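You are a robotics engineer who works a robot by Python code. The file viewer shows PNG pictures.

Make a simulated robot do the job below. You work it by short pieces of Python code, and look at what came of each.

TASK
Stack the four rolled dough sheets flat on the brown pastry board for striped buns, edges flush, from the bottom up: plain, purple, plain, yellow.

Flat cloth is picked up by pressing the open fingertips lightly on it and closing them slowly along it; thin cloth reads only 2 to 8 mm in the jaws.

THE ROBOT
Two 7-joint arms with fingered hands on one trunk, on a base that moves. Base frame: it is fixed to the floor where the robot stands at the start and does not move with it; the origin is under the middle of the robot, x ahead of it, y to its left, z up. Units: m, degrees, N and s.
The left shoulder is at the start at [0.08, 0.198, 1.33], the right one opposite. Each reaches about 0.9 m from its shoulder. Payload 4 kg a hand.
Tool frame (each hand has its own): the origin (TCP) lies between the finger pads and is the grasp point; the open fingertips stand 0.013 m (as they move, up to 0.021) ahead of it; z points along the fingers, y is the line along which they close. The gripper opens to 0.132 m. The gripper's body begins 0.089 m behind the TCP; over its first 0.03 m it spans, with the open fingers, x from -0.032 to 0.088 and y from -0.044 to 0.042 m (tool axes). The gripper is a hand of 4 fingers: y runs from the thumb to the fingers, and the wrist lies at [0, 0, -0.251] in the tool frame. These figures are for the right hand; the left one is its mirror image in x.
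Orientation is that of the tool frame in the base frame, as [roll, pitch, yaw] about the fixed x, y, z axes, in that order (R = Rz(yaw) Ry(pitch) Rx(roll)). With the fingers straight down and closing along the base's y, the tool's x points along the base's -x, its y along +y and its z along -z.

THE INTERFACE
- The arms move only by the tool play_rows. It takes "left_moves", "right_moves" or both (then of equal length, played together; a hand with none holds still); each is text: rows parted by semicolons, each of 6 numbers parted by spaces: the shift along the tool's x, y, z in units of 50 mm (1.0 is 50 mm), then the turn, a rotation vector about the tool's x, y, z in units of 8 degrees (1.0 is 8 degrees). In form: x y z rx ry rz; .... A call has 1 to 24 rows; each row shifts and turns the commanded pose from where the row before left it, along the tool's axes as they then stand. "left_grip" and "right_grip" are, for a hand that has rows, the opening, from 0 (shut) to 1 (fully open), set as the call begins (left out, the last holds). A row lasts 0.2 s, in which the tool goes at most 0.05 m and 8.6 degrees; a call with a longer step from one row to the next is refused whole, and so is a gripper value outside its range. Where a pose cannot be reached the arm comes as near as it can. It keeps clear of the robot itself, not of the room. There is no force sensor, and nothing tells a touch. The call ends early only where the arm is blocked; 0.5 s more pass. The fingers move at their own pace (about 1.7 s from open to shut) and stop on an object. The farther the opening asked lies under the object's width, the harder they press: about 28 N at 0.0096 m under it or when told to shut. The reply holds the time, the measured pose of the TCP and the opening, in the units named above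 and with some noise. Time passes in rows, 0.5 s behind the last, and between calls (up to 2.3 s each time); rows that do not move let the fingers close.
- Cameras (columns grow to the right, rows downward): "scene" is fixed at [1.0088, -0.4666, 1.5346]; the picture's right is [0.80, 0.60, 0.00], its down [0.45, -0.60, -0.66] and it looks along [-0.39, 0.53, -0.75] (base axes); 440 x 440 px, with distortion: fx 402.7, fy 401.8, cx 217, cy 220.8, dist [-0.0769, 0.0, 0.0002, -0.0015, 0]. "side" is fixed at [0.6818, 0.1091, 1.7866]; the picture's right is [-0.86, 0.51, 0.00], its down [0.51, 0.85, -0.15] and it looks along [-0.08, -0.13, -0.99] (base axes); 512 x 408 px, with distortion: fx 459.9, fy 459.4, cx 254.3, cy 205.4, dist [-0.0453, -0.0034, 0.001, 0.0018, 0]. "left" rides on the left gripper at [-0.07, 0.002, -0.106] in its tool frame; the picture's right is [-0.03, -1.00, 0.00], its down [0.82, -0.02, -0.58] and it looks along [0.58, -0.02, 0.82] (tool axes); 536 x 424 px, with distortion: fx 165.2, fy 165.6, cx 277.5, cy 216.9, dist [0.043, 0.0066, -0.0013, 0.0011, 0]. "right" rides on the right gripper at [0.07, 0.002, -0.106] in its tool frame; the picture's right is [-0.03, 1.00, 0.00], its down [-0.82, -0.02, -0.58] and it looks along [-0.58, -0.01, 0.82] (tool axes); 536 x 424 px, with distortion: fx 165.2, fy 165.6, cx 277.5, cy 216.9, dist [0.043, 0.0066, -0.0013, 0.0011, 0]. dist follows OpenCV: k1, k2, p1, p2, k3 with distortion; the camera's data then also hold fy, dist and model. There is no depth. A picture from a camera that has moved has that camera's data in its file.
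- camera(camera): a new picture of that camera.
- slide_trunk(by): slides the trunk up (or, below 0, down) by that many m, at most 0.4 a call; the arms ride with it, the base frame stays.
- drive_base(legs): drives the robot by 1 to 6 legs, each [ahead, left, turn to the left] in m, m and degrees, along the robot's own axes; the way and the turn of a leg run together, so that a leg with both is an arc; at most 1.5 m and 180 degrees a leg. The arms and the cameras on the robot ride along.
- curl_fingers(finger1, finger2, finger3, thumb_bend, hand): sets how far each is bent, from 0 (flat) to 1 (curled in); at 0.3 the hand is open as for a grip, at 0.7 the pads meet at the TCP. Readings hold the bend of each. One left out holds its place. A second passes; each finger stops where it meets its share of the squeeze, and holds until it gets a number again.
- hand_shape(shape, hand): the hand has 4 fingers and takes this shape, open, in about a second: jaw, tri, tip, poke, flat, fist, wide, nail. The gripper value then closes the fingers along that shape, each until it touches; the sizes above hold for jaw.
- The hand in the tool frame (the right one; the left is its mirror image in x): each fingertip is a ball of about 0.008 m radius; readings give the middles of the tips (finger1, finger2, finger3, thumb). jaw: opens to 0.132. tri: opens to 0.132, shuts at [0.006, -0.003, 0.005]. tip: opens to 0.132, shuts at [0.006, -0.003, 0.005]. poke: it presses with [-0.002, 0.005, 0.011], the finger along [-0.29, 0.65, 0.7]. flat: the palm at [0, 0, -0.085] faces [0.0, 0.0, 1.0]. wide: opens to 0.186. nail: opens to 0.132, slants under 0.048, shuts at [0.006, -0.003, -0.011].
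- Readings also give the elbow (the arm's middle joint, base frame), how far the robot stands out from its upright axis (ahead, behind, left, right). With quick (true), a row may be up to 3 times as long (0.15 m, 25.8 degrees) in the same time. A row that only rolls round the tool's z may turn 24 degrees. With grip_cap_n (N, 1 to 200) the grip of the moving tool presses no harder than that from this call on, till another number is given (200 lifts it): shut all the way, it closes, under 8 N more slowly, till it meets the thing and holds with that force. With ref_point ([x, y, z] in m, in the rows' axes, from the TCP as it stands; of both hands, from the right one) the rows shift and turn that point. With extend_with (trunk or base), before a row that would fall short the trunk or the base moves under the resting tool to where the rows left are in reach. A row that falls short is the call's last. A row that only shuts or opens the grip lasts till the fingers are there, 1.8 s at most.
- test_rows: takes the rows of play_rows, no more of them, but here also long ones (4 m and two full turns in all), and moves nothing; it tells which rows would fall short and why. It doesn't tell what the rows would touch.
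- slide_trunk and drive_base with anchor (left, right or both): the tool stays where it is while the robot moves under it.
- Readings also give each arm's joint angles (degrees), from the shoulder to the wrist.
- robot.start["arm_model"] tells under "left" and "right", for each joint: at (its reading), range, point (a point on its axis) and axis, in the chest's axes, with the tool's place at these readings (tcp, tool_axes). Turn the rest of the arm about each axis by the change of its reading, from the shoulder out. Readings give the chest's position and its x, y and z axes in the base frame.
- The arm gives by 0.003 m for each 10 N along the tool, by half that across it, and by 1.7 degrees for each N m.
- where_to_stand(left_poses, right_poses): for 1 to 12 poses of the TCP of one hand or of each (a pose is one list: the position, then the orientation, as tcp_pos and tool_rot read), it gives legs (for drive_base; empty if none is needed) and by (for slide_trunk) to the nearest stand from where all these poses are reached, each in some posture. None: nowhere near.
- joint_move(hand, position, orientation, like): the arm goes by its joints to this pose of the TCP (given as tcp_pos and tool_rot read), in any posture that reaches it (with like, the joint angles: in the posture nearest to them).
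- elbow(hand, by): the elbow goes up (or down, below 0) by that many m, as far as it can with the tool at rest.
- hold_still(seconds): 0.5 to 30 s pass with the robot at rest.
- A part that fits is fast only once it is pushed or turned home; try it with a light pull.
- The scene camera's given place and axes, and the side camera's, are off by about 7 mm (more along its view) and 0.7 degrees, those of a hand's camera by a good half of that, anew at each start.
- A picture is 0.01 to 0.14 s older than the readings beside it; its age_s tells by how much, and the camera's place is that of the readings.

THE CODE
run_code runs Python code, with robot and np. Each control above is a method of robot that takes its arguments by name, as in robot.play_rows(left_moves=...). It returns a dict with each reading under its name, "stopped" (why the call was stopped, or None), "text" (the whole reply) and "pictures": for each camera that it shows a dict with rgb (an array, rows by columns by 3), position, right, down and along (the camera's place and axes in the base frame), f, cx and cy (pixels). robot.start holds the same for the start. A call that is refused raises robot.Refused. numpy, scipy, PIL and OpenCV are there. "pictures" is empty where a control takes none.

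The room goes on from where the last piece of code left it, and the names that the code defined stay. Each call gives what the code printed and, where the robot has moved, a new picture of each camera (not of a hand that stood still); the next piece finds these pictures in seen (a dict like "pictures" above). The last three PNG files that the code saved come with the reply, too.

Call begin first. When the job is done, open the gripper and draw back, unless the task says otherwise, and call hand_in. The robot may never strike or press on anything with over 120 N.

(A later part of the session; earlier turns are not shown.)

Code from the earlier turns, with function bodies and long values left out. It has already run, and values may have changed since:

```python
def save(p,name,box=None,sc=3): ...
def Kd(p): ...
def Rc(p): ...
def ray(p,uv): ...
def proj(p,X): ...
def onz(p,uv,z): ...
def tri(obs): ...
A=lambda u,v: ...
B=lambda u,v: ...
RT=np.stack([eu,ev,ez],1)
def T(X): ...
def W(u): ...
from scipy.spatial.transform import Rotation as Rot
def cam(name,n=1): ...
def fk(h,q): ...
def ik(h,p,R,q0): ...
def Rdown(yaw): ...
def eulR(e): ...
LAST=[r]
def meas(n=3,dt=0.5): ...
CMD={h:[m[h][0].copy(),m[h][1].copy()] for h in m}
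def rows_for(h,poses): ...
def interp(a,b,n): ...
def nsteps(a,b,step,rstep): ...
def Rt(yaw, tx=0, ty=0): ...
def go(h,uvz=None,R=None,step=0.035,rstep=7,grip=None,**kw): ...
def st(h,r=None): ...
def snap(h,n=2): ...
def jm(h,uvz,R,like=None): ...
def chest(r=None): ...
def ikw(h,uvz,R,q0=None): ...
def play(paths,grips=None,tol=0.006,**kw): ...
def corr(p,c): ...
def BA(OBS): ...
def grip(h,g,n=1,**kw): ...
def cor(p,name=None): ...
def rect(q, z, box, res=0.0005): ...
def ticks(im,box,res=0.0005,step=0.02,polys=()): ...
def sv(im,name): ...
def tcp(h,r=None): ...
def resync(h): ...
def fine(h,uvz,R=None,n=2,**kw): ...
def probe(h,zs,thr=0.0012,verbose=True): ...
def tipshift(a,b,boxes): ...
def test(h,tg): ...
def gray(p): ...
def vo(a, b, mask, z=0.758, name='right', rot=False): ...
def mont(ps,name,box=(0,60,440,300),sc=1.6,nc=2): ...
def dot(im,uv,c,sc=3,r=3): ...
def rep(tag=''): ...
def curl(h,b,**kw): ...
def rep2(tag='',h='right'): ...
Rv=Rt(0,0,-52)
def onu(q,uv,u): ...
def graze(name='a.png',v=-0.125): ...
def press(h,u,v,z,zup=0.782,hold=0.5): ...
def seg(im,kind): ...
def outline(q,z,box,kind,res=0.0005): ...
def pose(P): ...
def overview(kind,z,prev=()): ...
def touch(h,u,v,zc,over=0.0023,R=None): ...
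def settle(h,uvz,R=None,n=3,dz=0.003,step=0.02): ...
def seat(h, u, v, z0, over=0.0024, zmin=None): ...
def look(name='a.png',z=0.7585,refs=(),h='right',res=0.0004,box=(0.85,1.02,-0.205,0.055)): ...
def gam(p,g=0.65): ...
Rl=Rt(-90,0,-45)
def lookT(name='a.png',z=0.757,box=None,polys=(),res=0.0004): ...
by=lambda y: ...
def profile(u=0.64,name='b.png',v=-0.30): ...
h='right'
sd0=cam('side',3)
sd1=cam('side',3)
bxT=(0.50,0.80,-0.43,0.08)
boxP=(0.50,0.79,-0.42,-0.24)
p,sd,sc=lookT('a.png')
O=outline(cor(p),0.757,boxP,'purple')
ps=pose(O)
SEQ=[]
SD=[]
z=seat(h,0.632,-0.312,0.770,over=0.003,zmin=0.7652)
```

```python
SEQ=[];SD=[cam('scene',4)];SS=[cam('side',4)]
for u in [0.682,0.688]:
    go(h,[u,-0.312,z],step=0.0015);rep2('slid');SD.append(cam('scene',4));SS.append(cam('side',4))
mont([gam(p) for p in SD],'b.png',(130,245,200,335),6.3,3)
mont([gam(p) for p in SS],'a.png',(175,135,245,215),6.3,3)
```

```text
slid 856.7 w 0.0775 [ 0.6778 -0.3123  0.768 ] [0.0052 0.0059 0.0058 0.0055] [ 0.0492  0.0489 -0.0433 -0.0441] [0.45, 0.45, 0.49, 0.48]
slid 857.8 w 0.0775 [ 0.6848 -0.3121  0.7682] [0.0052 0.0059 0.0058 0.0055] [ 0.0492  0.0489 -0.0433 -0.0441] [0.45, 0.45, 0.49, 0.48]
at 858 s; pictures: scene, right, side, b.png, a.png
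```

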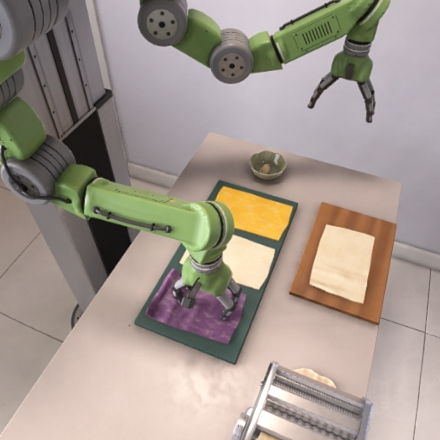

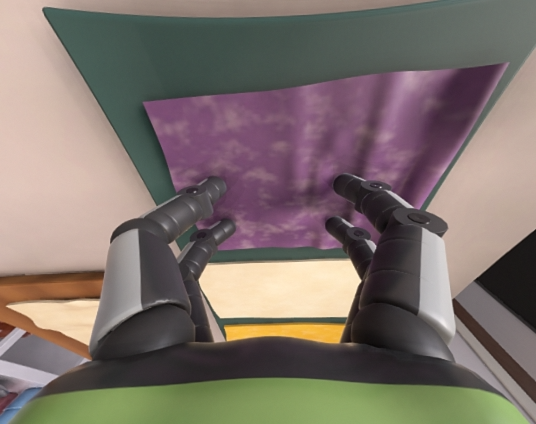

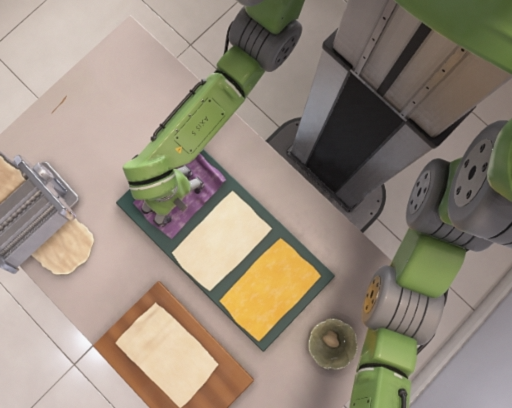

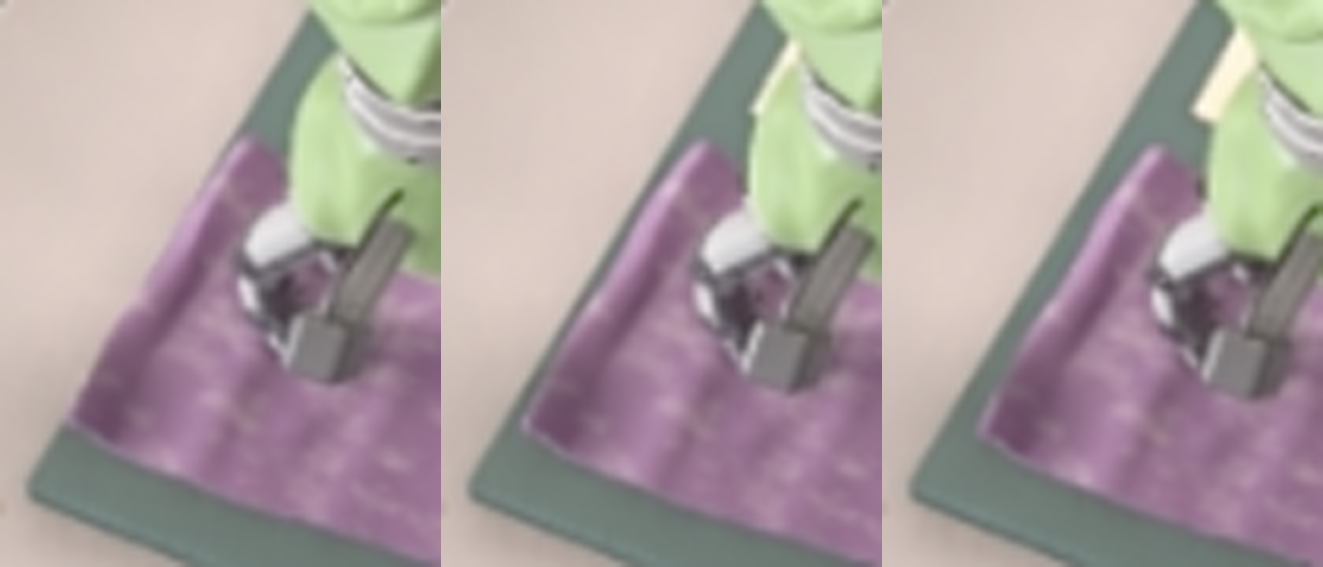

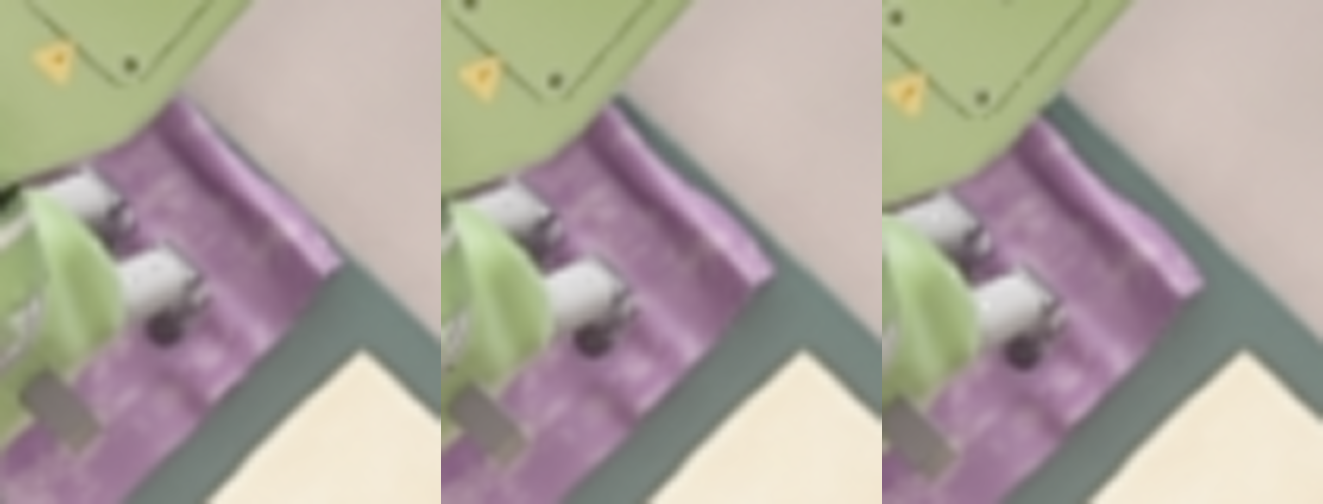

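```python
go(h,[0.696,-0.312,z],step=0.0015);rep2('slid')
go(h,[0.693,-0.312,0.78],step=0.003)
go(h,[0.65,-0.275,0.84],Rt(90),grip=1.0)
boxP=(0.52,0.80,-0.42,-0.24)
p,sd,sc=lookT('a.png')
O=outline(cor(p),0.757,boxP,'purple');ps=pose(O);print(ps)
go(h,[0.66,-0.28,0.87],Rt(90))
P=profile(0.61,'b.png')
```

```text
slid 859.2 w 0.0775 [ 0.6925 -0.3121  0.7682] [0.0052 0.0059 0.0058 0.0055] [ 0.0492  0.0489 -0.0433 -0.0441] [0.45, 0.45, 0.49, 0.48]
{'c': array([ 0.6736, -0.3209]), 'ang': np.float64(2.701126851541658), 'area': 24011.0, 'corners': array([[ 0.7655, -0.256 ],
       [ 0.768 , -0.378 ],
       [ 0.5805, -0.386 ],
       [ 0.583 , -0.258 ]])}
at 882 s; pictures: scene, right, side, a.png, b.png
```

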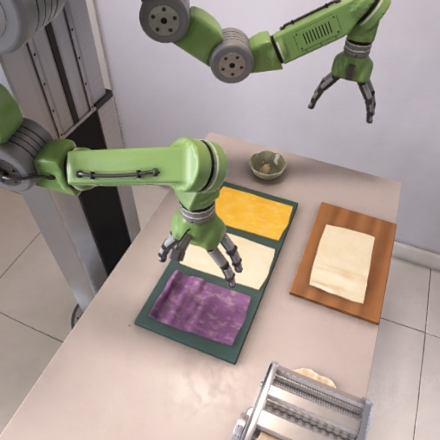

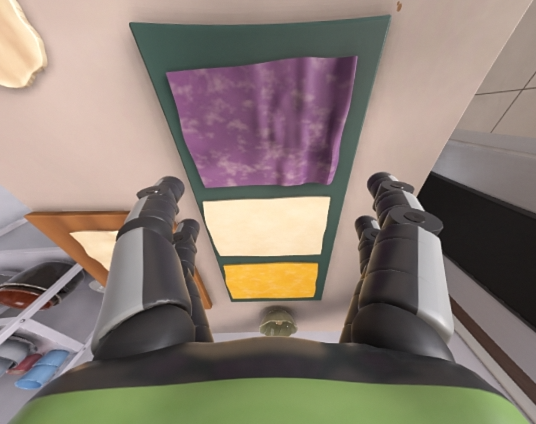

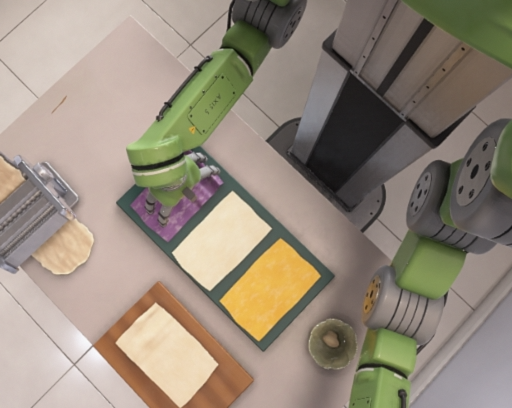

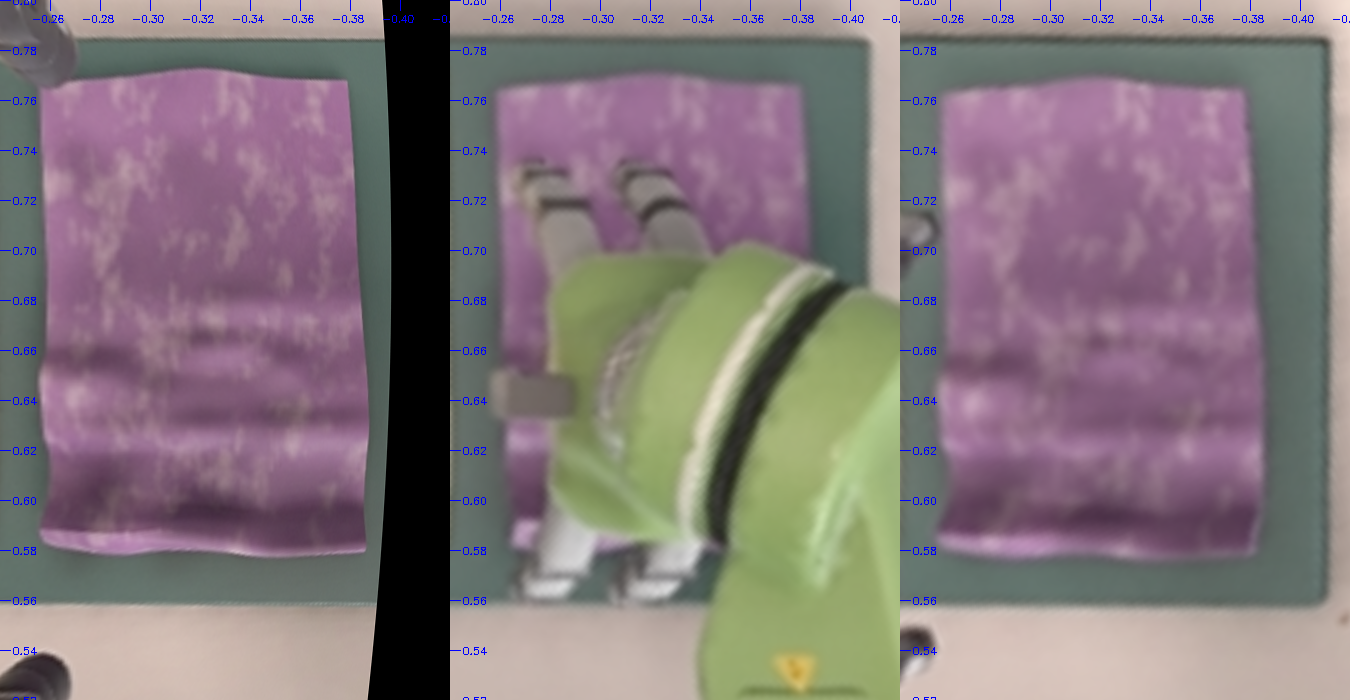

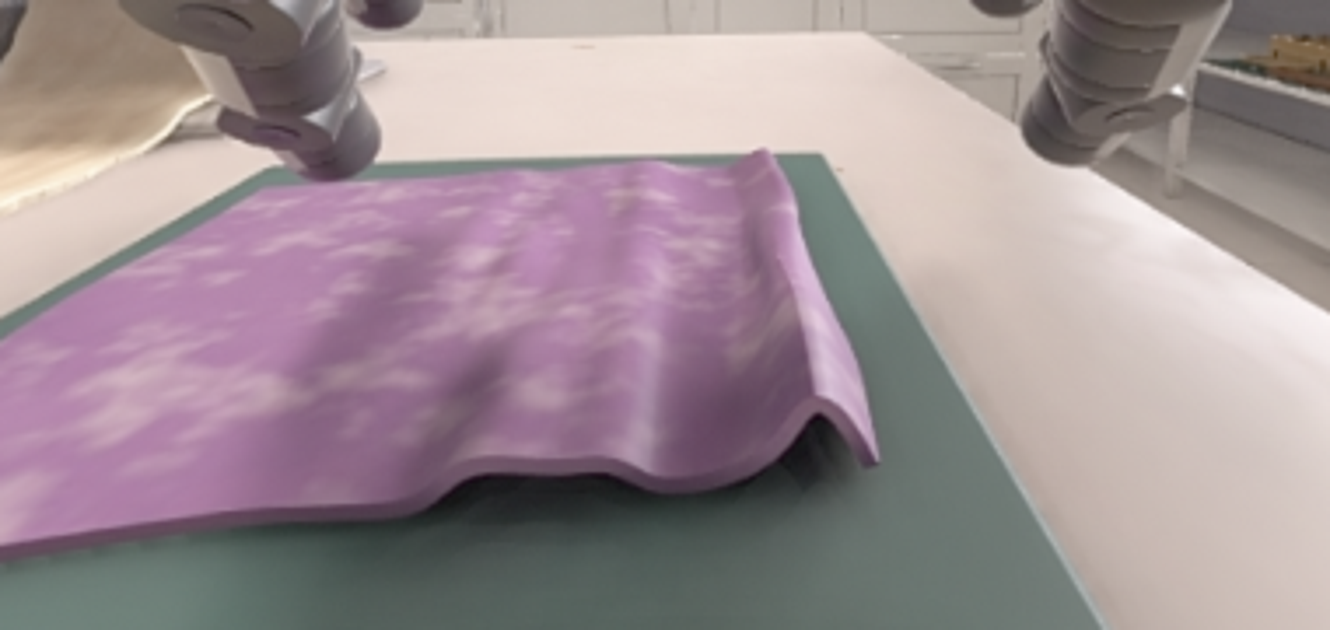

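```python
SEQ=[]
def tipoff(R,y): # offset (table frame) of the outer tips' middle from the TCP
    return RT.T@(R@np.array([0,y,0.005]))
Rp=Rt(90,10,-0.2)
go(h,[0.625,-0.288,0.81],Rp,grip=0.47);curl(h,by(0.036))
off=tipoff(Rp,0.036);print(off)
zt=0.7684-0.005  # tip-centre height when touching one sheet on the tray
def tp(u,v,z): return np.array([u,v,z])-off
print(settle(h,tp(0.585,-0.288,zt+0.016)))
rep2('above')
go(h,tp(0.586,-0.288,zt+0.007),step=0.0015);rep2('half')
go(h,tp(0.588,-0.288,zt+0.002),step=0.0015);rep2('low')
go(h,tp(0.588,-0.288,zt-0.002),step=0.0015);LAST[0]=robot.hold_still(seconds=3);rep2('down')
go(h,tp(0.588,-0.288,zt+0.016),step=0.003);rep2('up')
mont([gam(p) for p in SEQ],'a.png',(230,90,430,290),2.2,3)
```

```text
[-0.0346  0.     -0.0112]
[ 0.5  -1.    1.69 -0.07  0.1   0.  ]
above 887.9 w 0.0569 [ 0.6202 -0.286   0.7905] [0.0049 0.0054 0.0053 0.0047] [ 0.0353  0.0362 -0.0346 -0.0357] [0.53, 0.53, 0.53, 0.53]
half 889.6 w 0.0569 [ 0.6209 -0.2867  0.7834] [0.0049 0.0054 0.0053 0.0047] [ 0.0353  0.0362 -0.0346 -0.0357] [0.53, 0.53, 0.53, 0.53]
low 890.8 w 0.057 [ 0.6235 -0.2873  0.7782] [0.0051 0.0054 0.0053 0.0047] [ 0.0362  0.0362 -0.0346 -0.0357] [0.53, 0.53, 0.53, 0.53]
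down 894.9 w 0.0567 [ 0.623  -0.2878  0.7746] [0.0049 0.0054 0.0053 0.0047] [ 0.0354  0.0362 -0.0346 -0.0357] [0.54, 0.53, 0.53, 0.53]
up 896.3 w 0.0569 [ 0.6232 -0.2872  0.7907] [0.0049 0.0054 0.0053 0.0047] [ 0.0354  0.0362 -0.0346 -0.0357] [0.53, 0.53, 0.53, 0.53]
at 896 s; pictures: scene, right, side, a.png
```

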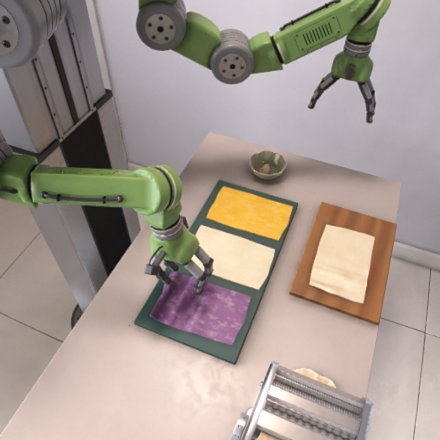

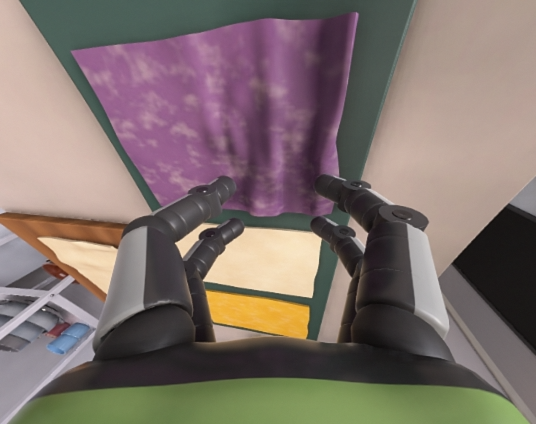

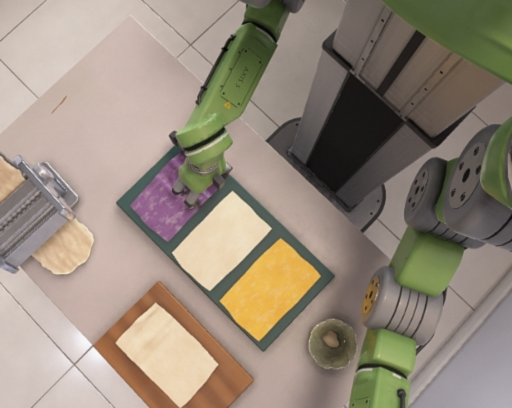

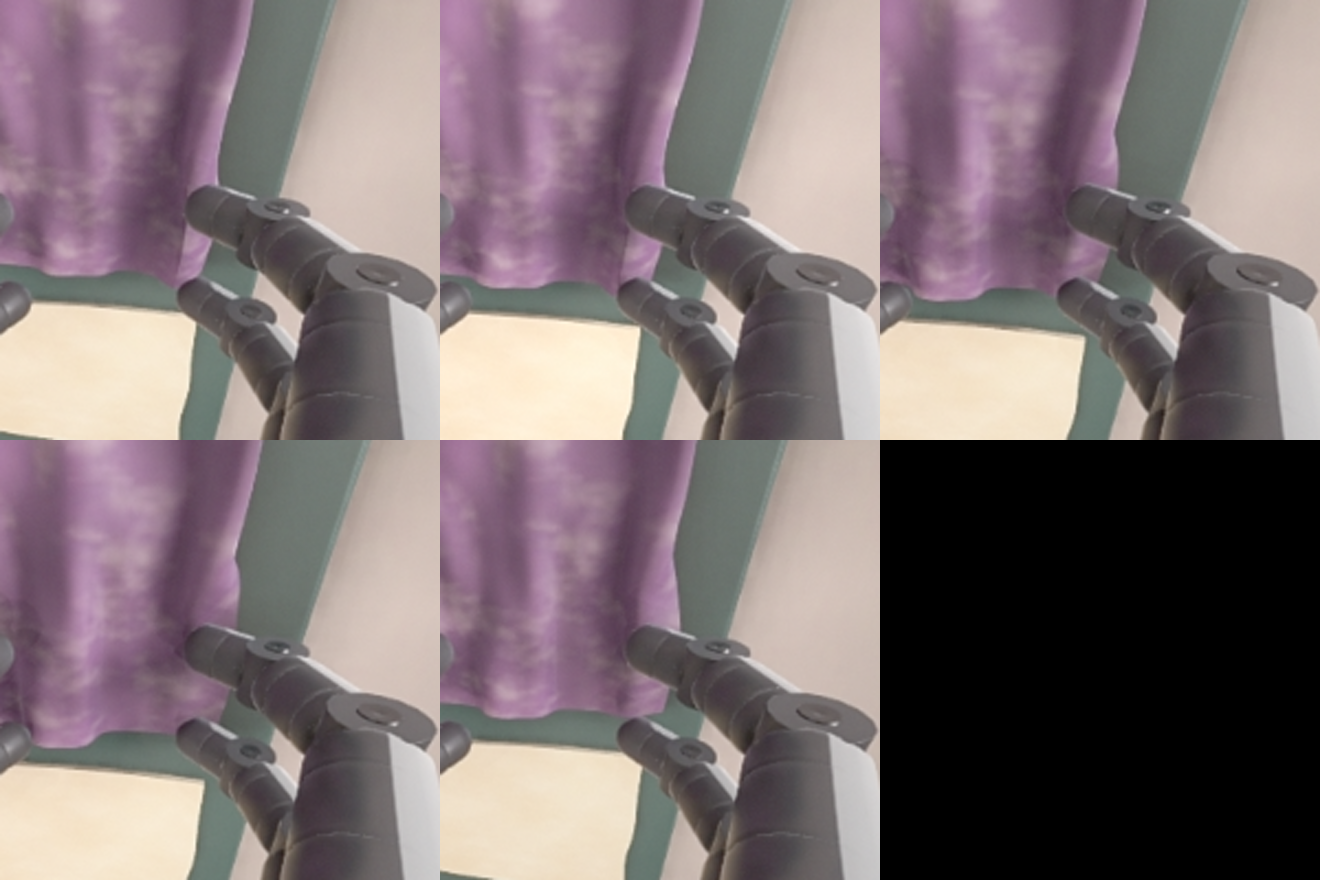

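```python
SEQ=[]
def dab(u,v,over=0.0025,hold=1.5,up=0.014):
    go(h,tp(u,v,zt+up),step=0.012);go(h,tp(u,v,zt+0.004),step=0.003);go(h,tp(u,v,zt-over),step=0.0017);LAST[0]=robot.hold_still(seconds=hold);rep2('dab')
    go(h,tp(u,v,zt+up),step=0.004)
for u,v in [(0.585,-0.322),(0.585,-0.357),(0.584,-0.340),(0.586,-0.283),(0.626,-0.284),(0.651,-0.284),(0.627,-0.322),(0.628,-0.358),(0.675,-0.352)]:
    dab(u,v)
mont([gam(p) for p in SEQ],'c.png',(130,30,430,290),1.5,3)
go(h,[0.65,-0.275,0.84],Rt(90),grip=1.0)
p,sd,sc=lookT('a.png')
O=outline(cor(p),0.757,boxP,'purple');ps=pose(O);print(ps)
go(h,[0.66,-0.28,0.87],Rt(90))
P=profile(0.61,'b.png')
```

```text
dab 901.0 w 0.0568 [ 0.62   -0.3206  0.7762] [0.0042 0.0054 0.0053 0.0047] [ 0.0352  0.0362 -0.0346 -0.0357] [0.54, 0.53, 0.53, 0.53]
SHORT? right 0.010016155246573115 t: 903.4
left_tcp_pos: [0.7376, 0.433, 0.9504]
left_tool_rot: [-180.0, 0.1, -75.7]
left_grip_width: 0.1318
left_shape: jaw
left_bend: [0.3, 0.3, 0.3, 0.3]
left_fingertips: [[-0.0182, 0.0734, 0.0052], [0.0172, 0.0742, 0.0049], [0.0179, -0.074, 0.005], [-0.0181, -0.0736, 0.0052]]
left_joint angles: [25.0, -8.7, 60.7, 66.5, 104.6, 165.0, -100.1]
left_elbow: [0.5128, 0.2495, 1.0903]
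right_tcp_pos: [0.
Traceback (most recent call last):
  File "code103", line 6, in <module>
    dab(u,v)
    ~~~^^^^^
  File "code103", line 3, in dab
    go(h,tp(u,v,zt+up),step=0.012);go(h,tp(u,v,zt+0.004),step=0.003);go(h,tp(u,v,zt-over),step=0.0017);LAST[0]=robot.hold_still(seconds=hold);rep2('dab')
    ~~^^^^^^^^^^^^^^^^^^^^^^^^^^^^
  File "code7", line 43, in go
    return play({h:interp(CMD[h],tgt,nsteps(CMD[h],tgt,step,rstep))},{h:grip},**kw)
  File "code10", line 13, in play
    print('SHORT?',h,e,r['text'][:400]); raise RuntimeError('short')
                                         ^^^^^^^^^^^^^^^^^^^^^^^^^^^
RuntimeError: short
at 903 s; pictures: scene, right, side
```

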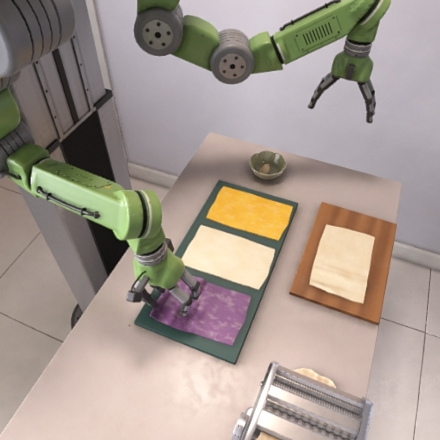

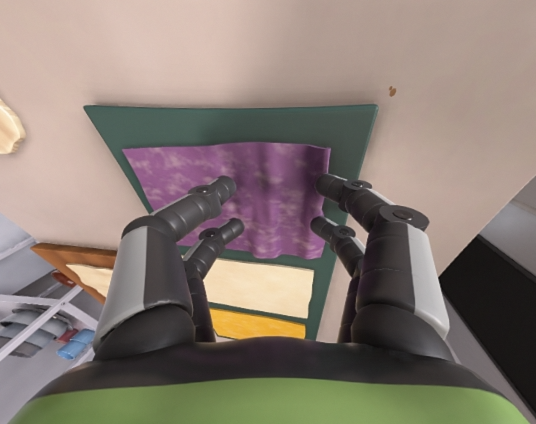

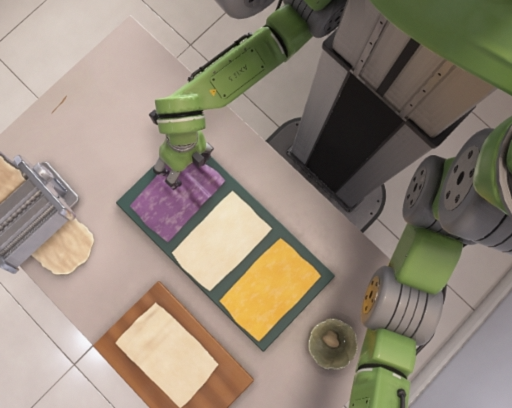

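```python
print(LAST[0]['text'][400:]);st(h)
```

```text
6873, -0.1807, 0.7884]
right_tool_rot: [-170.1, 0.2, -75.4]
right_grip_width: 0.0577
right_shape: fingers
right_bend: [0.53, 0.53, 0.53, 0.53]
right_fingertips: [[0.0182, 0.0362, 0.0049], [-0.0181, 0.0362, 0.0054], [-0.0182, -0.0346, 0.0053], [0.0185, -0.0357, 0.0047]]
right_joint angles: [5.6, -54.7, 31.2, 115.0, 151.3, 98.0, -35.9]
right_elbow: [0.3395, -0.2385, 1.0622]
right hand out of reach, approached as far as the arm can: row 3 (row 3: the arm would meet the robot's body; short by 0.009 m and 0.0 degrees)
right joints allow a turn about the tool's z of: [80.0, -130.0]
trunk travel left (down, up): [-0.742, 0.098]
robot x, y, heading: [0.3867, -0.0399, 13.9]
stands out: [0.54, 0.275, 0.468, 0.304]
chest position: [0.3863, -0.0403, 1.3295]
chest axes: [[0.9697, 0.2444, -0.0009], [-0.2444, 0.9697, -0.0003], [0.0008, 0.0005, 1.0]]
right t 903.4 uvz [ 0.6202 -0.347   0.7884] err mm [ 0.6 10.  -0.2] rot err [-0.1 -0.  -0.1] w 0.0577 q [  6. -55.  31. 115. 151.  98. -36.]
at 903 s; pictures: none, as the robot has not moved
```

```python
resync(h);Rp=Rt(90,3.5,-0.2);off=tipoff(Rp,0.036)
go(h,tp(0.588,-0.340,zt+0.014),Rp,step=0.01,rstep=2)
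test(h,[(tp(0.585,-0.357,zt+0.014),Rp),(tp(0.585,-0.357,zt-0.002),Rp)])
print(settle(h,tp(0.586,-0.345,zt+0.014),Rp))
for u,v in [(0.585,-0.356),(0.584,-0.340),(0.586,-0.283),(0.626,-0.284),(0.651,-0.284),(0.627,-0.322),(0.628,-0.358),(0.675,-0.352)]:
    dab(u,v)
mont([gam(p) for p in SEQ],'c.png',(130,30,430,290),1.5,3)
go(h,[0.65,-0.275,0.84],Rt(90),grip=1.0)
p,sd,sc=lookT('a.png')
O=outline(cor(p),0.757,boxP,'purple');ps=pose(O);print(ps)
go(h,[0.66,-0.28,0.87],Rt(90))
P=profile(0.61,'b.png')
```

```text
right hand would fall short: row 1 (row 1: the arm would meet the robot's body; short by 0.013 m and 0.0 degrees; no clear posture reaches the last pose from here; it does with the base 0.0 m ahead and 0.1 to the left; it does with the tool turned by [-8.0, -13.0, -1.0] degrees about the base axes; with extend_with the robot looks for a place from which the rows are in reach)
right fingertips at the last pose, as now bent (base frame): [[0.66, -0.217, 0.762], [0.651, -0.182, 0.762], [0.72, -0.165, 0.766], [0.73, -0.2, 0.766]]
[-0.33 -0.68  0.28  0.13  0.    0.01]
SHORT? right 0.003918134430397781 t: 907.9
left_tcp_pos: [0.7377, 0.4331, 0.9502]
left_tool_rot: [180.0, 0.1, -75.7]
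left_grip_width: 0.1318
left_shape: jaw
left_bend: [0.3, 0.3, 0.3, 0.3]
left_fingertips: [[-0.0182, 0.0734, 0.0052], [0.0172, 0.0742, 0.0049], [0.0179, -0.074, 0.005], [-0.0181, -0.0736, 0.0052]]
left_joint angles: [25.0, -8.1, 58.4, 67.9, 105.4, 164.1, -99.2]
left_elbow: [0.5132, 0.2487, 1.0895]
right_tcp_pos: [0.6
Traceback (most recent call last):
  File "code105", line 6, in <module>
    dab(u,v)
    ~~~^^^^^
  File "code103", line 3, in dab
    go(h,tp(u,v,zt+up),step=0.012);go(h,tp(u,v,zt+0.004),step=0.003);go(h,tp(u,v,zt-over),step=0.0017);LAST[0]=robot.hold_still(seconds=hold);rep2('dab')
    ~~^^^^^^^^^^^^^^^^^^^^^^^^^^^^
  File "code7", line 43, in go
    return play({h:interp(CMD[h],tgt,nsteps(CMD[h],tgt,step,rstep))},{h:grip},**kw)
  File "code10", line 13, in play
    print('SHORT?',h,e,r['text'][:400]); raise RuntimeError('short')
                                         ^^^^^^^^^^^^^^^^^^^^^^^^^^^
RuntimeError: short
at 908 s; pictures: scene, right, side
```

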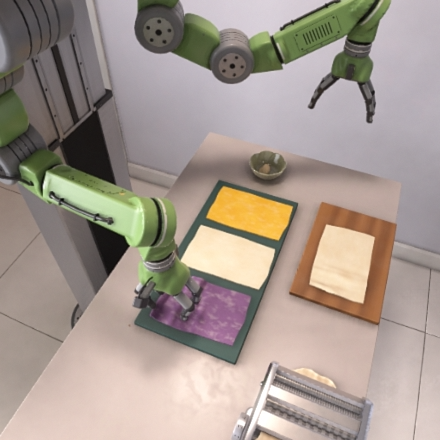

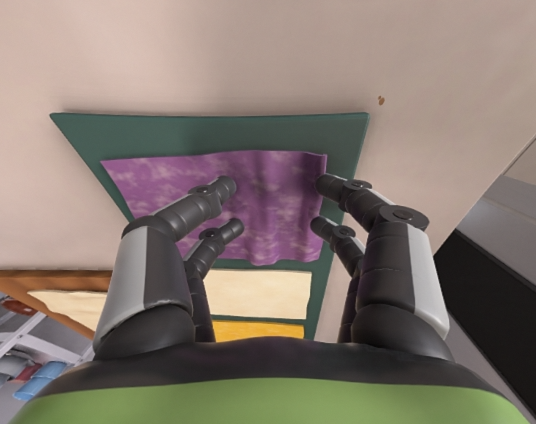

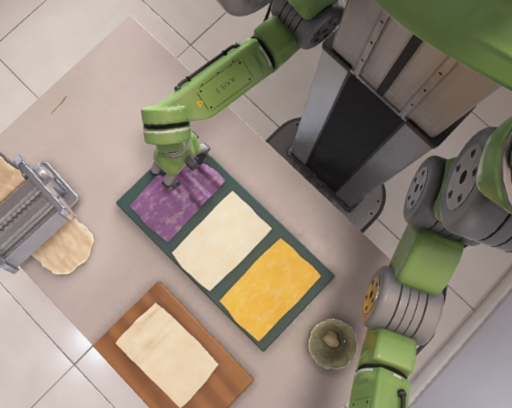

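```python
resync(h);go(h,T(CMD[h][0])+[0.01,0.015,0.02])
LAST[0]=robot.drive_base(legs=[[-0.045,0,0]],anchor='right')
m,rs=meas(3)
for k in ('left','right'): CMD[k]=[m[k][0].copy(),m[k][1].copy()]
st(h)
go(h,tp(0.588,-0.340,zt+0.02),Rp,step=0.01,rstep=2)
test(h,[(tp(0.585,-0.357,zt+0.014),Rp),(tp(0.585,-0.357,zt-0.002),Rp)])
print(settle(h,tp(0.586,-0.345,zt+0.014),Rp))
for u,v in [(0.585,-0.356),(0.584,-0.340),(0.586,-0.283),(0.626,-0.284),(0.651,-0.284),(0.627,-0.322),(0.628,-0.358),(0.675,-0.352)]:
    dab(u,v)
mont([gam(p) for p in SEQ],'c.png',(130,30,430,290),1.5,3)
go(h,[0.65,-0.275,0.84],Rt(90),grip=1.0)
p,sd,sc=lookT('a.png')
O=outline(cor(p),0.757,boxP,'purple');ps=pose(O);print(ps)
go(h,[0.66,-0.28,0.87],Rt(90))
P=profile(0.61,'b.png')
```

```text
right t 911.6 uvz [ 0.6319 -0.3368  0.8052] err mm [ 0.1  0.  -0.1] rot err [0. 0. 0.] w 0.0577 q [  1. -44.  41. 102. 141. 117. -40.]
every row is in reach
right fingertips at the last pose, as now bent (base frame): [[0.66, -0.216, 0.761], [0.651, -0.182, 0.761], [0.719, -0.164, 0.765], [0.73, -0.199, 0.765]]
[-0.36  0.25 -0.99  0.    0.    0.01]
dab 919.9 w 0.058 [ 0.6197 -0.3566  0.7712] [0.0049 0.0054 0.0053 0.0047] [ 0.0374  0.0362 -0.0346 -0.0357] [0.53, 0.53, 0.53, 0.53]
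dab 925.8 w 0.0575 [ 0.619  -0.3389  0.7708] [0.0055 0.0054 0.0053 0.0047] [ 0.0359  0.0362 -0.0346 -0.0357] [0.53, 0.53, 0.53, 0.53]
dab 932.4 w 0.0574 [ 0.6215 -0.2828  0.7698] [0.0049 0.0054 0.0053 0.0047] [ 0.037   0.0362 -0.0346 -0.0357] [0.53, 0.53, 0.53, 0.53]
dab 938.4 w 0.0572 [ 0.6618 -0.2835  0.7698] [0.0049 0.0054 0.0053 0.0047] [ 0.037   0.0362 -0.0346 -0.0357] [0.53, 0.53, 0.53, 0.53]
dab 944.5 w 0.0576 [ 0.6859 -0.2843  0.7717] [0.0049 0.0054 0.0053 0.0047] [ 0.037   0.0362 -0.0346 -0.0357] [0.53, 0.53, 0.53, 0.53]
dab 950.8 w 0.0576 [ 0.6607 -0.3228  0.7703] [0.0049 0.0054 0.0053 0.0047] [ 0.037   0.0362 -0.0346 -0.0357] [0.53, 0.53, 0.53, 0.53]
dab 957.3 w 0.0581 [ 0.6634 -0.3588  0.7704] [0.005  0.0054 0.0053 0.0047] [ 0.0373  0.0362 -0.0346 -0.0357] [0.53, 0.53, 0.53, 0.53]
dab 963.6 w 0.058 [ 0.7097 -0.3523  0.7707] [0.0046 0.0045 0.0053 0.0047] [ 0.0369  0.0367 -0.0346 -0.0357] [0.53, 0.53, 0.53, 0.53]
{'c': array([ 0.6729, -0.3224]), 'ang': np.float64(1.2261371335506892), 'area': 23978.5, 'corners': array([[ 0.7645, -0.258 ],
       [ 0.7685, -0.3785],
       [ 0.583 , -0.3875],
       [ 0.573 , -0.267 ]])}
at 986 s; pictures: scene, right, left, side, c.png, a.png, b.png
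```

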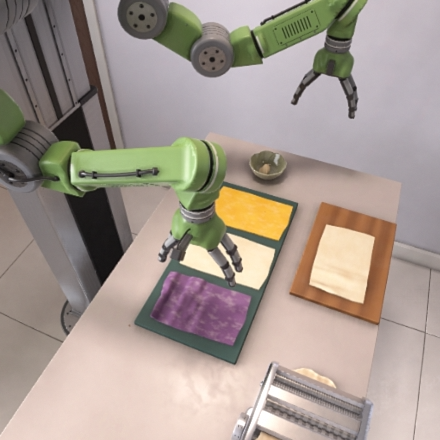

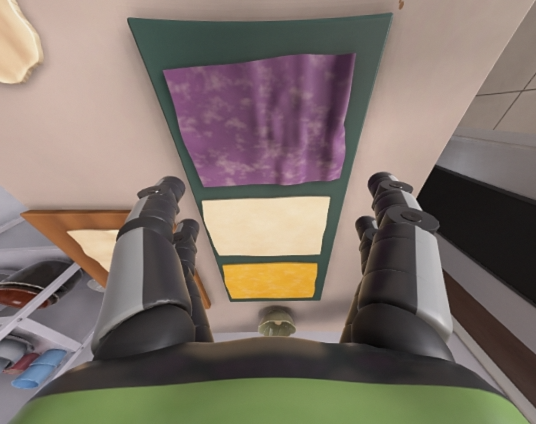

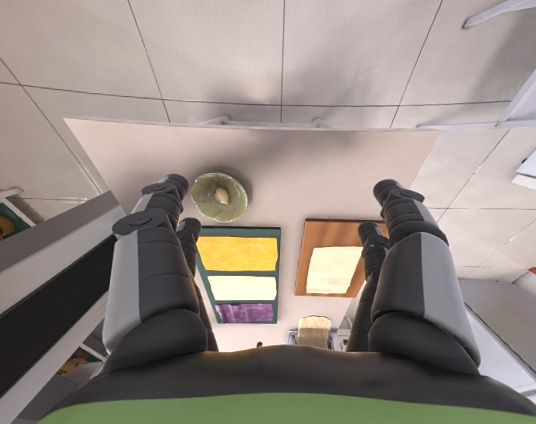

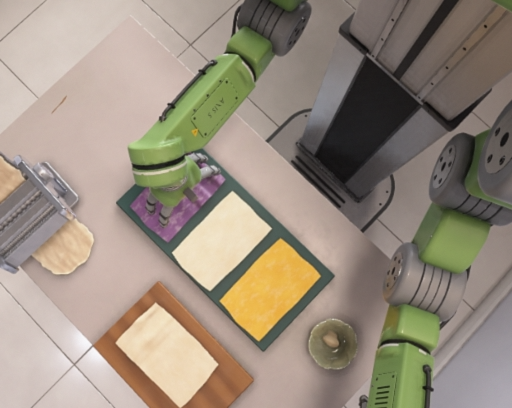

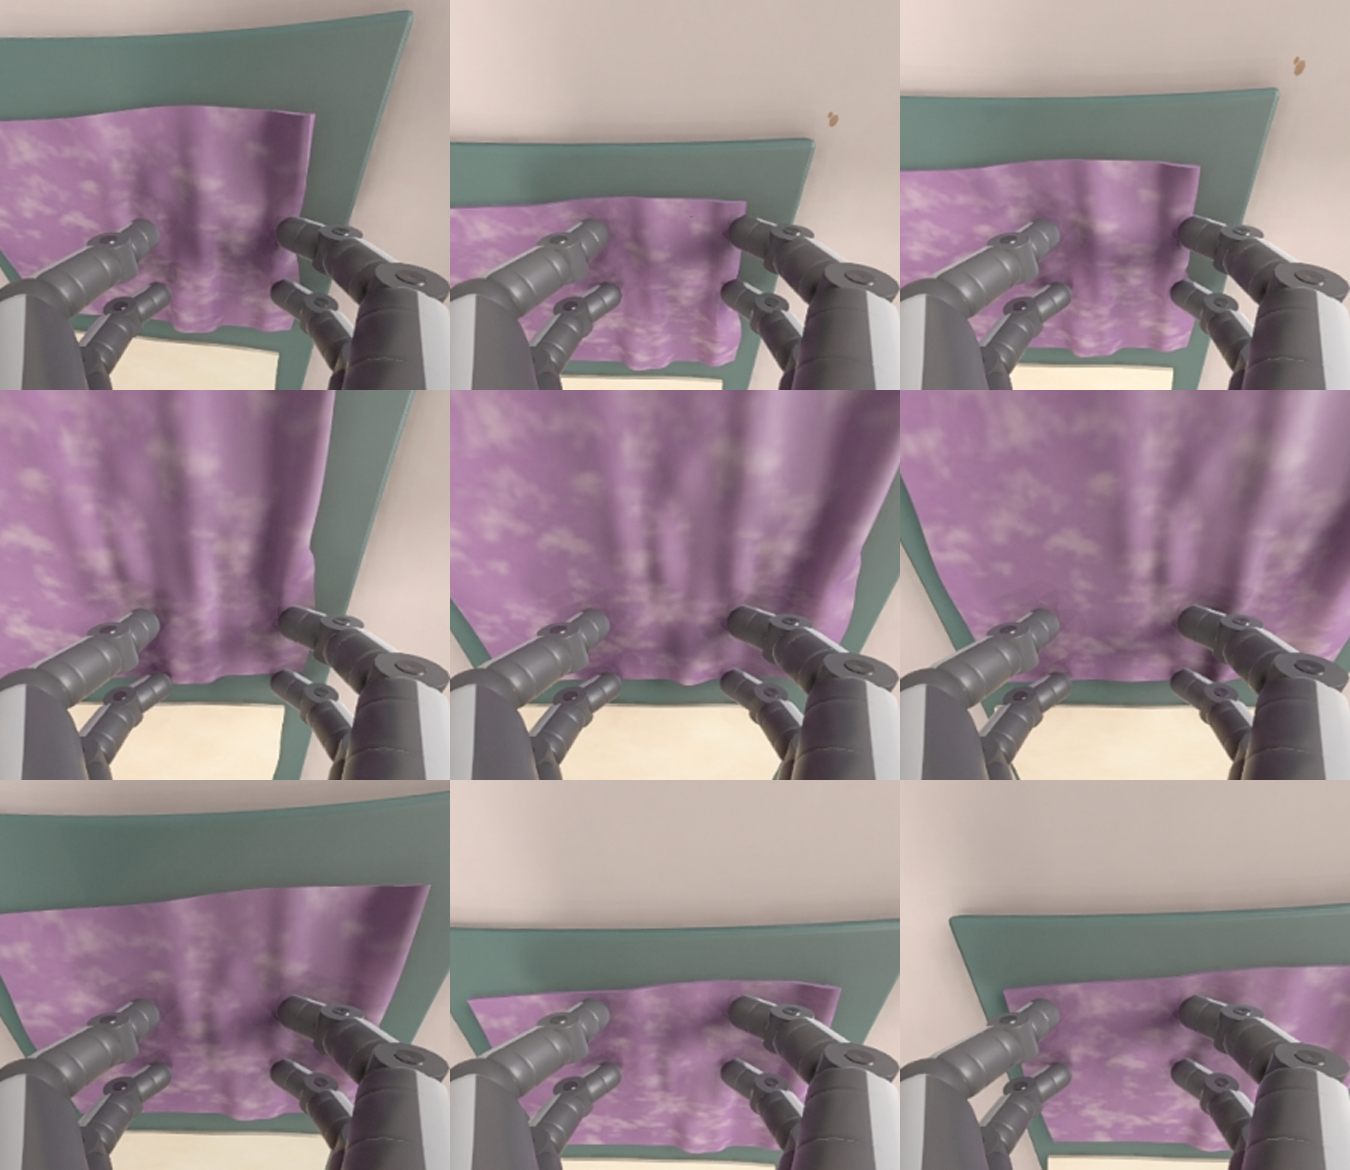

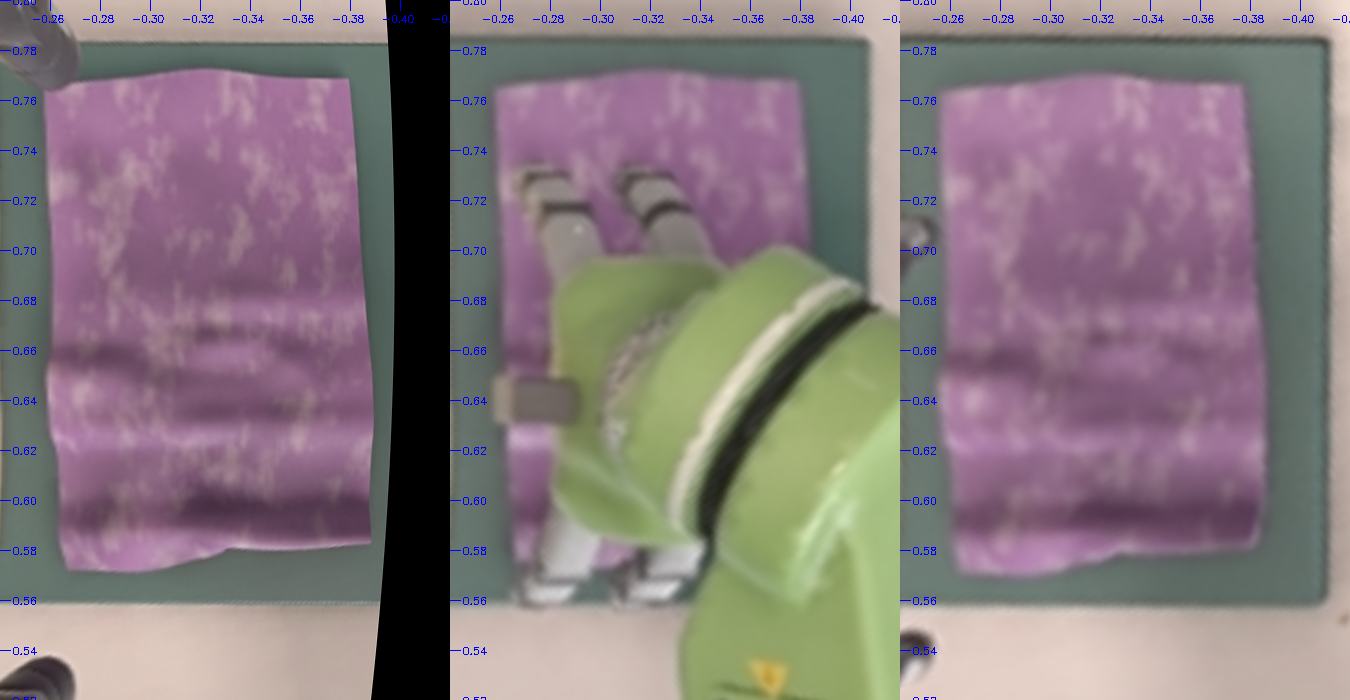

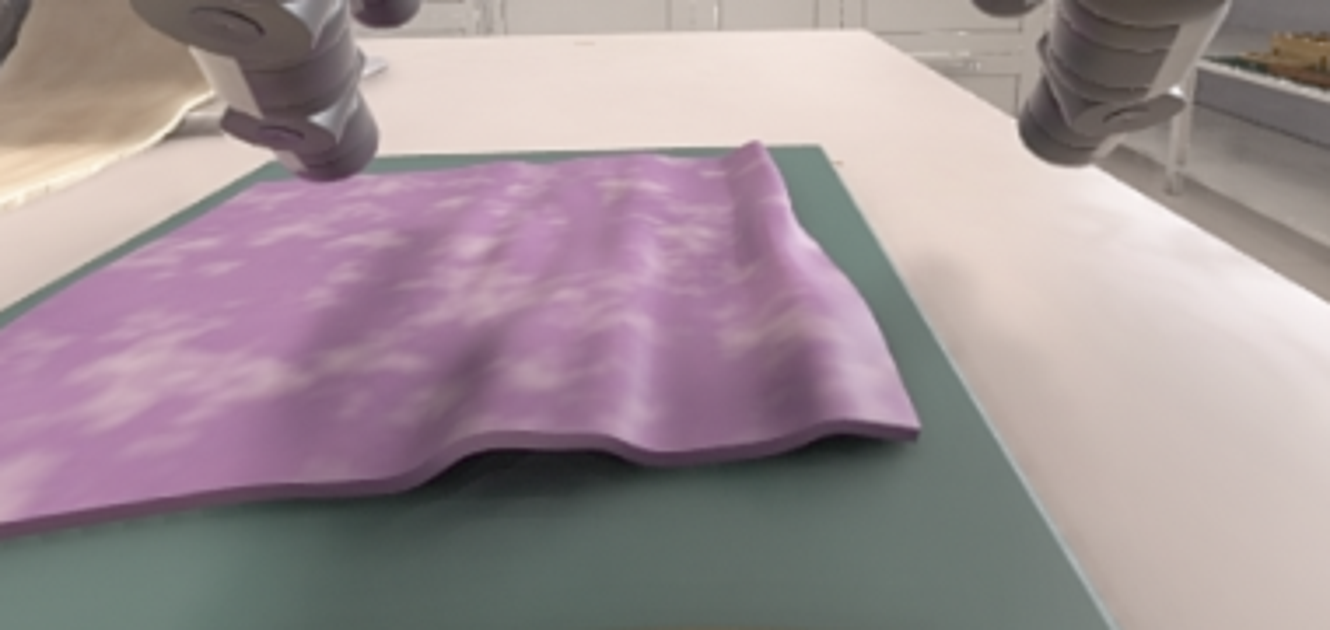

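```python
print(np.degrees(Rot.from_matrix(Rt(-90).T@Rl).as_rotvec()), np.degrees(Rot.from_matrix(Rt(0).T@Rv).as_rotvec()))
ang=np.degrees(Rot.from_matrix(Rt(-90).T@Rl).as_rotvec())[1]
Rr=Rt(90,0,ang)
for tgt in ([0.60,-0.345,0.82],[0.62,-0.345,0.82]):
    test(h,[([0.63,-0.33,0.87],Rr),(tgt,Rr)])
    print('cam',T(W(tgt)+Rr@np.array([0.07,0,-0.106])),'body',T(W(tgt)+Rr@np.array([0.088,0,-0.089])))
```

```text
[ -0. -45.  -0.] [ -0. -52.  -0.]
every row is in reach
right fingertips at the last pose, as now bent (base frame): [[0.598, -0.21, 0.803], [0.591, -0.186, 0.829], [0.735, -0.148, 0.829], [0.741, -0.174, 0.803]]
cam [ 0.6    -0.4695  0.8455] body [ 0.6    -0.4702  0.8207]
every row is in reach
right fingertips at the last pose, as now bent (base frame): [[0.617, -0.205, 0.803], [0.611, -0.181, 0.83], [0.754, -0.143, 0.829], [0.76, -0.169, 0.803]]
cam [ 0.62   -0.4695  0.8455] body [ 0.62   -0.4702  0.8207]
at 986 s; pictures: scene, side
```

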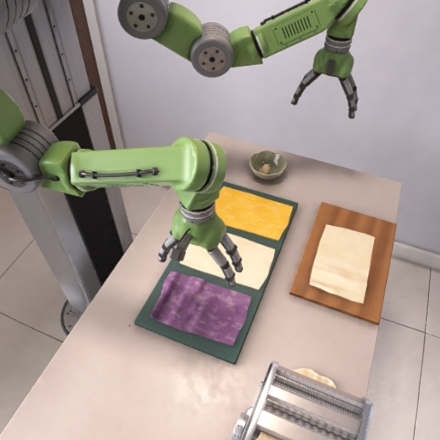

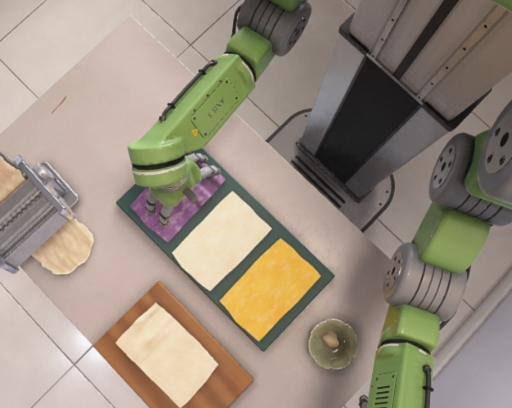

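```python
def profileR(u=0.60,name='b.png',v=-0.345,z=0.80):
    go('right',[0.63,-0.33,0.87],Rr,grip=1.0);go('right',[u,v,0.84],step=0.015);go('right',[u,v,z],step=0.01)
    P=snap('right',4);pp=gam(P);pp['rgb']=pp['rgb'][::-1,::-1];save(pp,name,(60,200,440,400),3.5)
    go('right',[0.63,-0.33,0.87]);go('right',[0.66,-0.29,0.87],Rt(90));return P
P=profileR()
```

```text
STOPPED stopped in row 3 (right hand): the arm was blocked (arm near the robot's body); the commanded pose is now the measured one t: 987.8
left_tcp_pos: [0.694, 0.4225, 0.9491]
left_tool_rot: [180.0, 0.2, -75.5]
left_grip_width: 0.1318
left_shape: jaw
left_bend: [0.3, 0.3, 0.3, 0.3]
left_fingertips: [[-0.0182, 0.0734, 0.0052], [0.0172, 0.0742, 0.0049], [0.0179, -0.074, 0.005], [-0.0181, -0.0736, 0.0052]]
left_joint angles: [25
Traceback (most recent call last):
  File "code108", line 2, in profileR
    go('right',[0.63,-0.33,0.87],Rr,grip=1.0);go('right',[u,v,0.84],step=0.015);go('right',[u,v,z],step=0.01)
    ~~^^^^^^^^^^^^^^^^^^^^^^^^^^^^^^^^^^^^^^^
  File "code7", line 43, in go
    return play({h:interp(CMD[h],tgt,nsteps(CMD[h],tgt,step,rstep))},{h:grip},**kw)
  File "code10", line 9, in play
    r=_play({h:p[i:i+24] for h,p in paths.items()},grips if i==0 else None,**kw)
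  File "code7", line 36, in play
    print('STOPPED',r['stopped'],r['text'][:300]); raise RuntimeError('stopped')
                                                   ^^^^^^^^^^^^^^^^^^^^^^^^^^^^^
RuntimeError: stopped
at 988 s; pictures: scene, right, side
```

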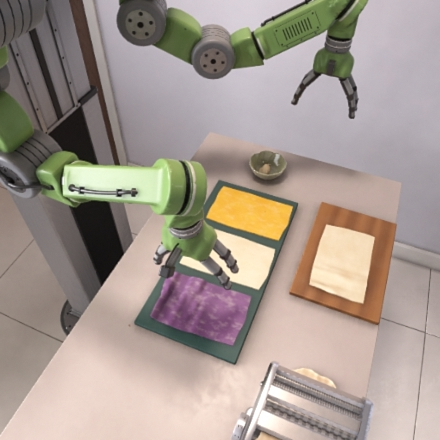

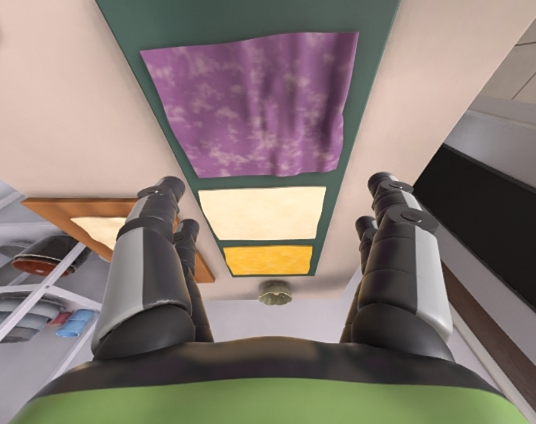

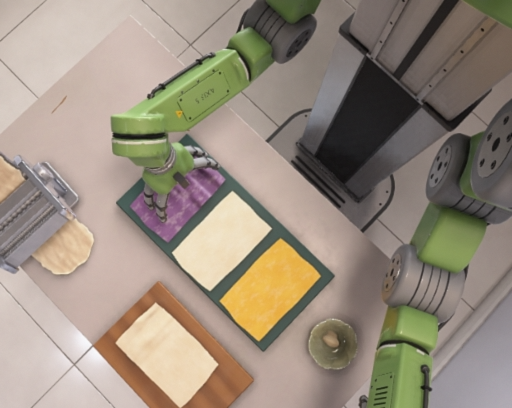

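```python
print(LAST[0]['text'][520:])
m,rs=meas(2);CMD[h]=[m[h][0].copy(),m[h][1].copy()];st(h)
go(h,[0.67,-0.29,0.87],Rt(90),step=0.015,rstep=3);st(h)
for tgt,R in (([0.64,-0.42,0.80],Rt(90)),([0.64,-0.40,0.80],Rt(90,0,-15)),([0.66,-0.38,0.80],Rt(70,0,-30))):
    test(h,[([tgt[0],tgt[1],0.87],R),(tgt,R)])
```

```text
3, 0.3, 0.3]
right_fingertips: [[0.0176, 0.0741, 0.0056], [-0.0175, 0.074, 0.0059], [-0.0173, -0.0746, 0.0061], [0.0189, -0.0741, 0.0065]]
right_joint angles: [0.9, -41.2, 51.6, 97.6, 137.6, 137.9, -50.7]
right_elbow: [0.4229, -0.2361, 1.0596]
right joints allow a turn about the tool's z of: [240.0, -130.0]
trunk travel left (down, up): [-0.754, 0.086]
robot x, y, heading: [0.3426, -0.051, 14.1]
stands out: [0.541, 0.275, 0.468, 0.275]
chest position: [0.3435, -0.0501, 1.3433]
chest axes: [[0.9697, 0.2444, -0.0016], [-0.2444, 0.9697, -0.0007], [0.0014, 0.0011, 1.0]]
stopped in row 3 (right hand): the arm was blocked (arm near the robot's body); the commanded pose is now the measured one
right t 988.8 uvz [ 0.6542 -0.2973  0.8708] err mm [0. 0. 0.] rot err [ 0. -0.  0.] w 0.1319 q [  1. -41.  52.  98. 138. 138. -51.]
right t 990.2 uvz [ 0.6698 -0.2911  0.8698] err mm [-0.2 -1.1 -0.2] rot err [ 0.2 -0.1 -0.1] w 0.1319 q [-10. -38.  53.  94. 127. 139. -44.]
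every row is in reach
right fingertips at the last pose, as now bent (base frame): [[0.658, -0.283, 0.794], [0.649, -0.248, 0.795], [0.792, -0.211, 0.794], [0.801, -0.247, 0.794]]
every row is in reach
right fingertips at the last pose, as now bent (base frame): [[0.652, -0.261, 0.79], [0.643, -0.228, 0.8], [0.787, -0.19, 0.799], [0.796, -0.225, 0.79]]
every row is in reach
right fingertips at the last pose, as now bent (base frame): [[0.659, -0.208, 0.786], [0.662, -0.178, 0.805], [0.81, -0.192, 0.804], [0.807, -0.223, 0.786]]
at 990 s; pictures: scene, right, side
```

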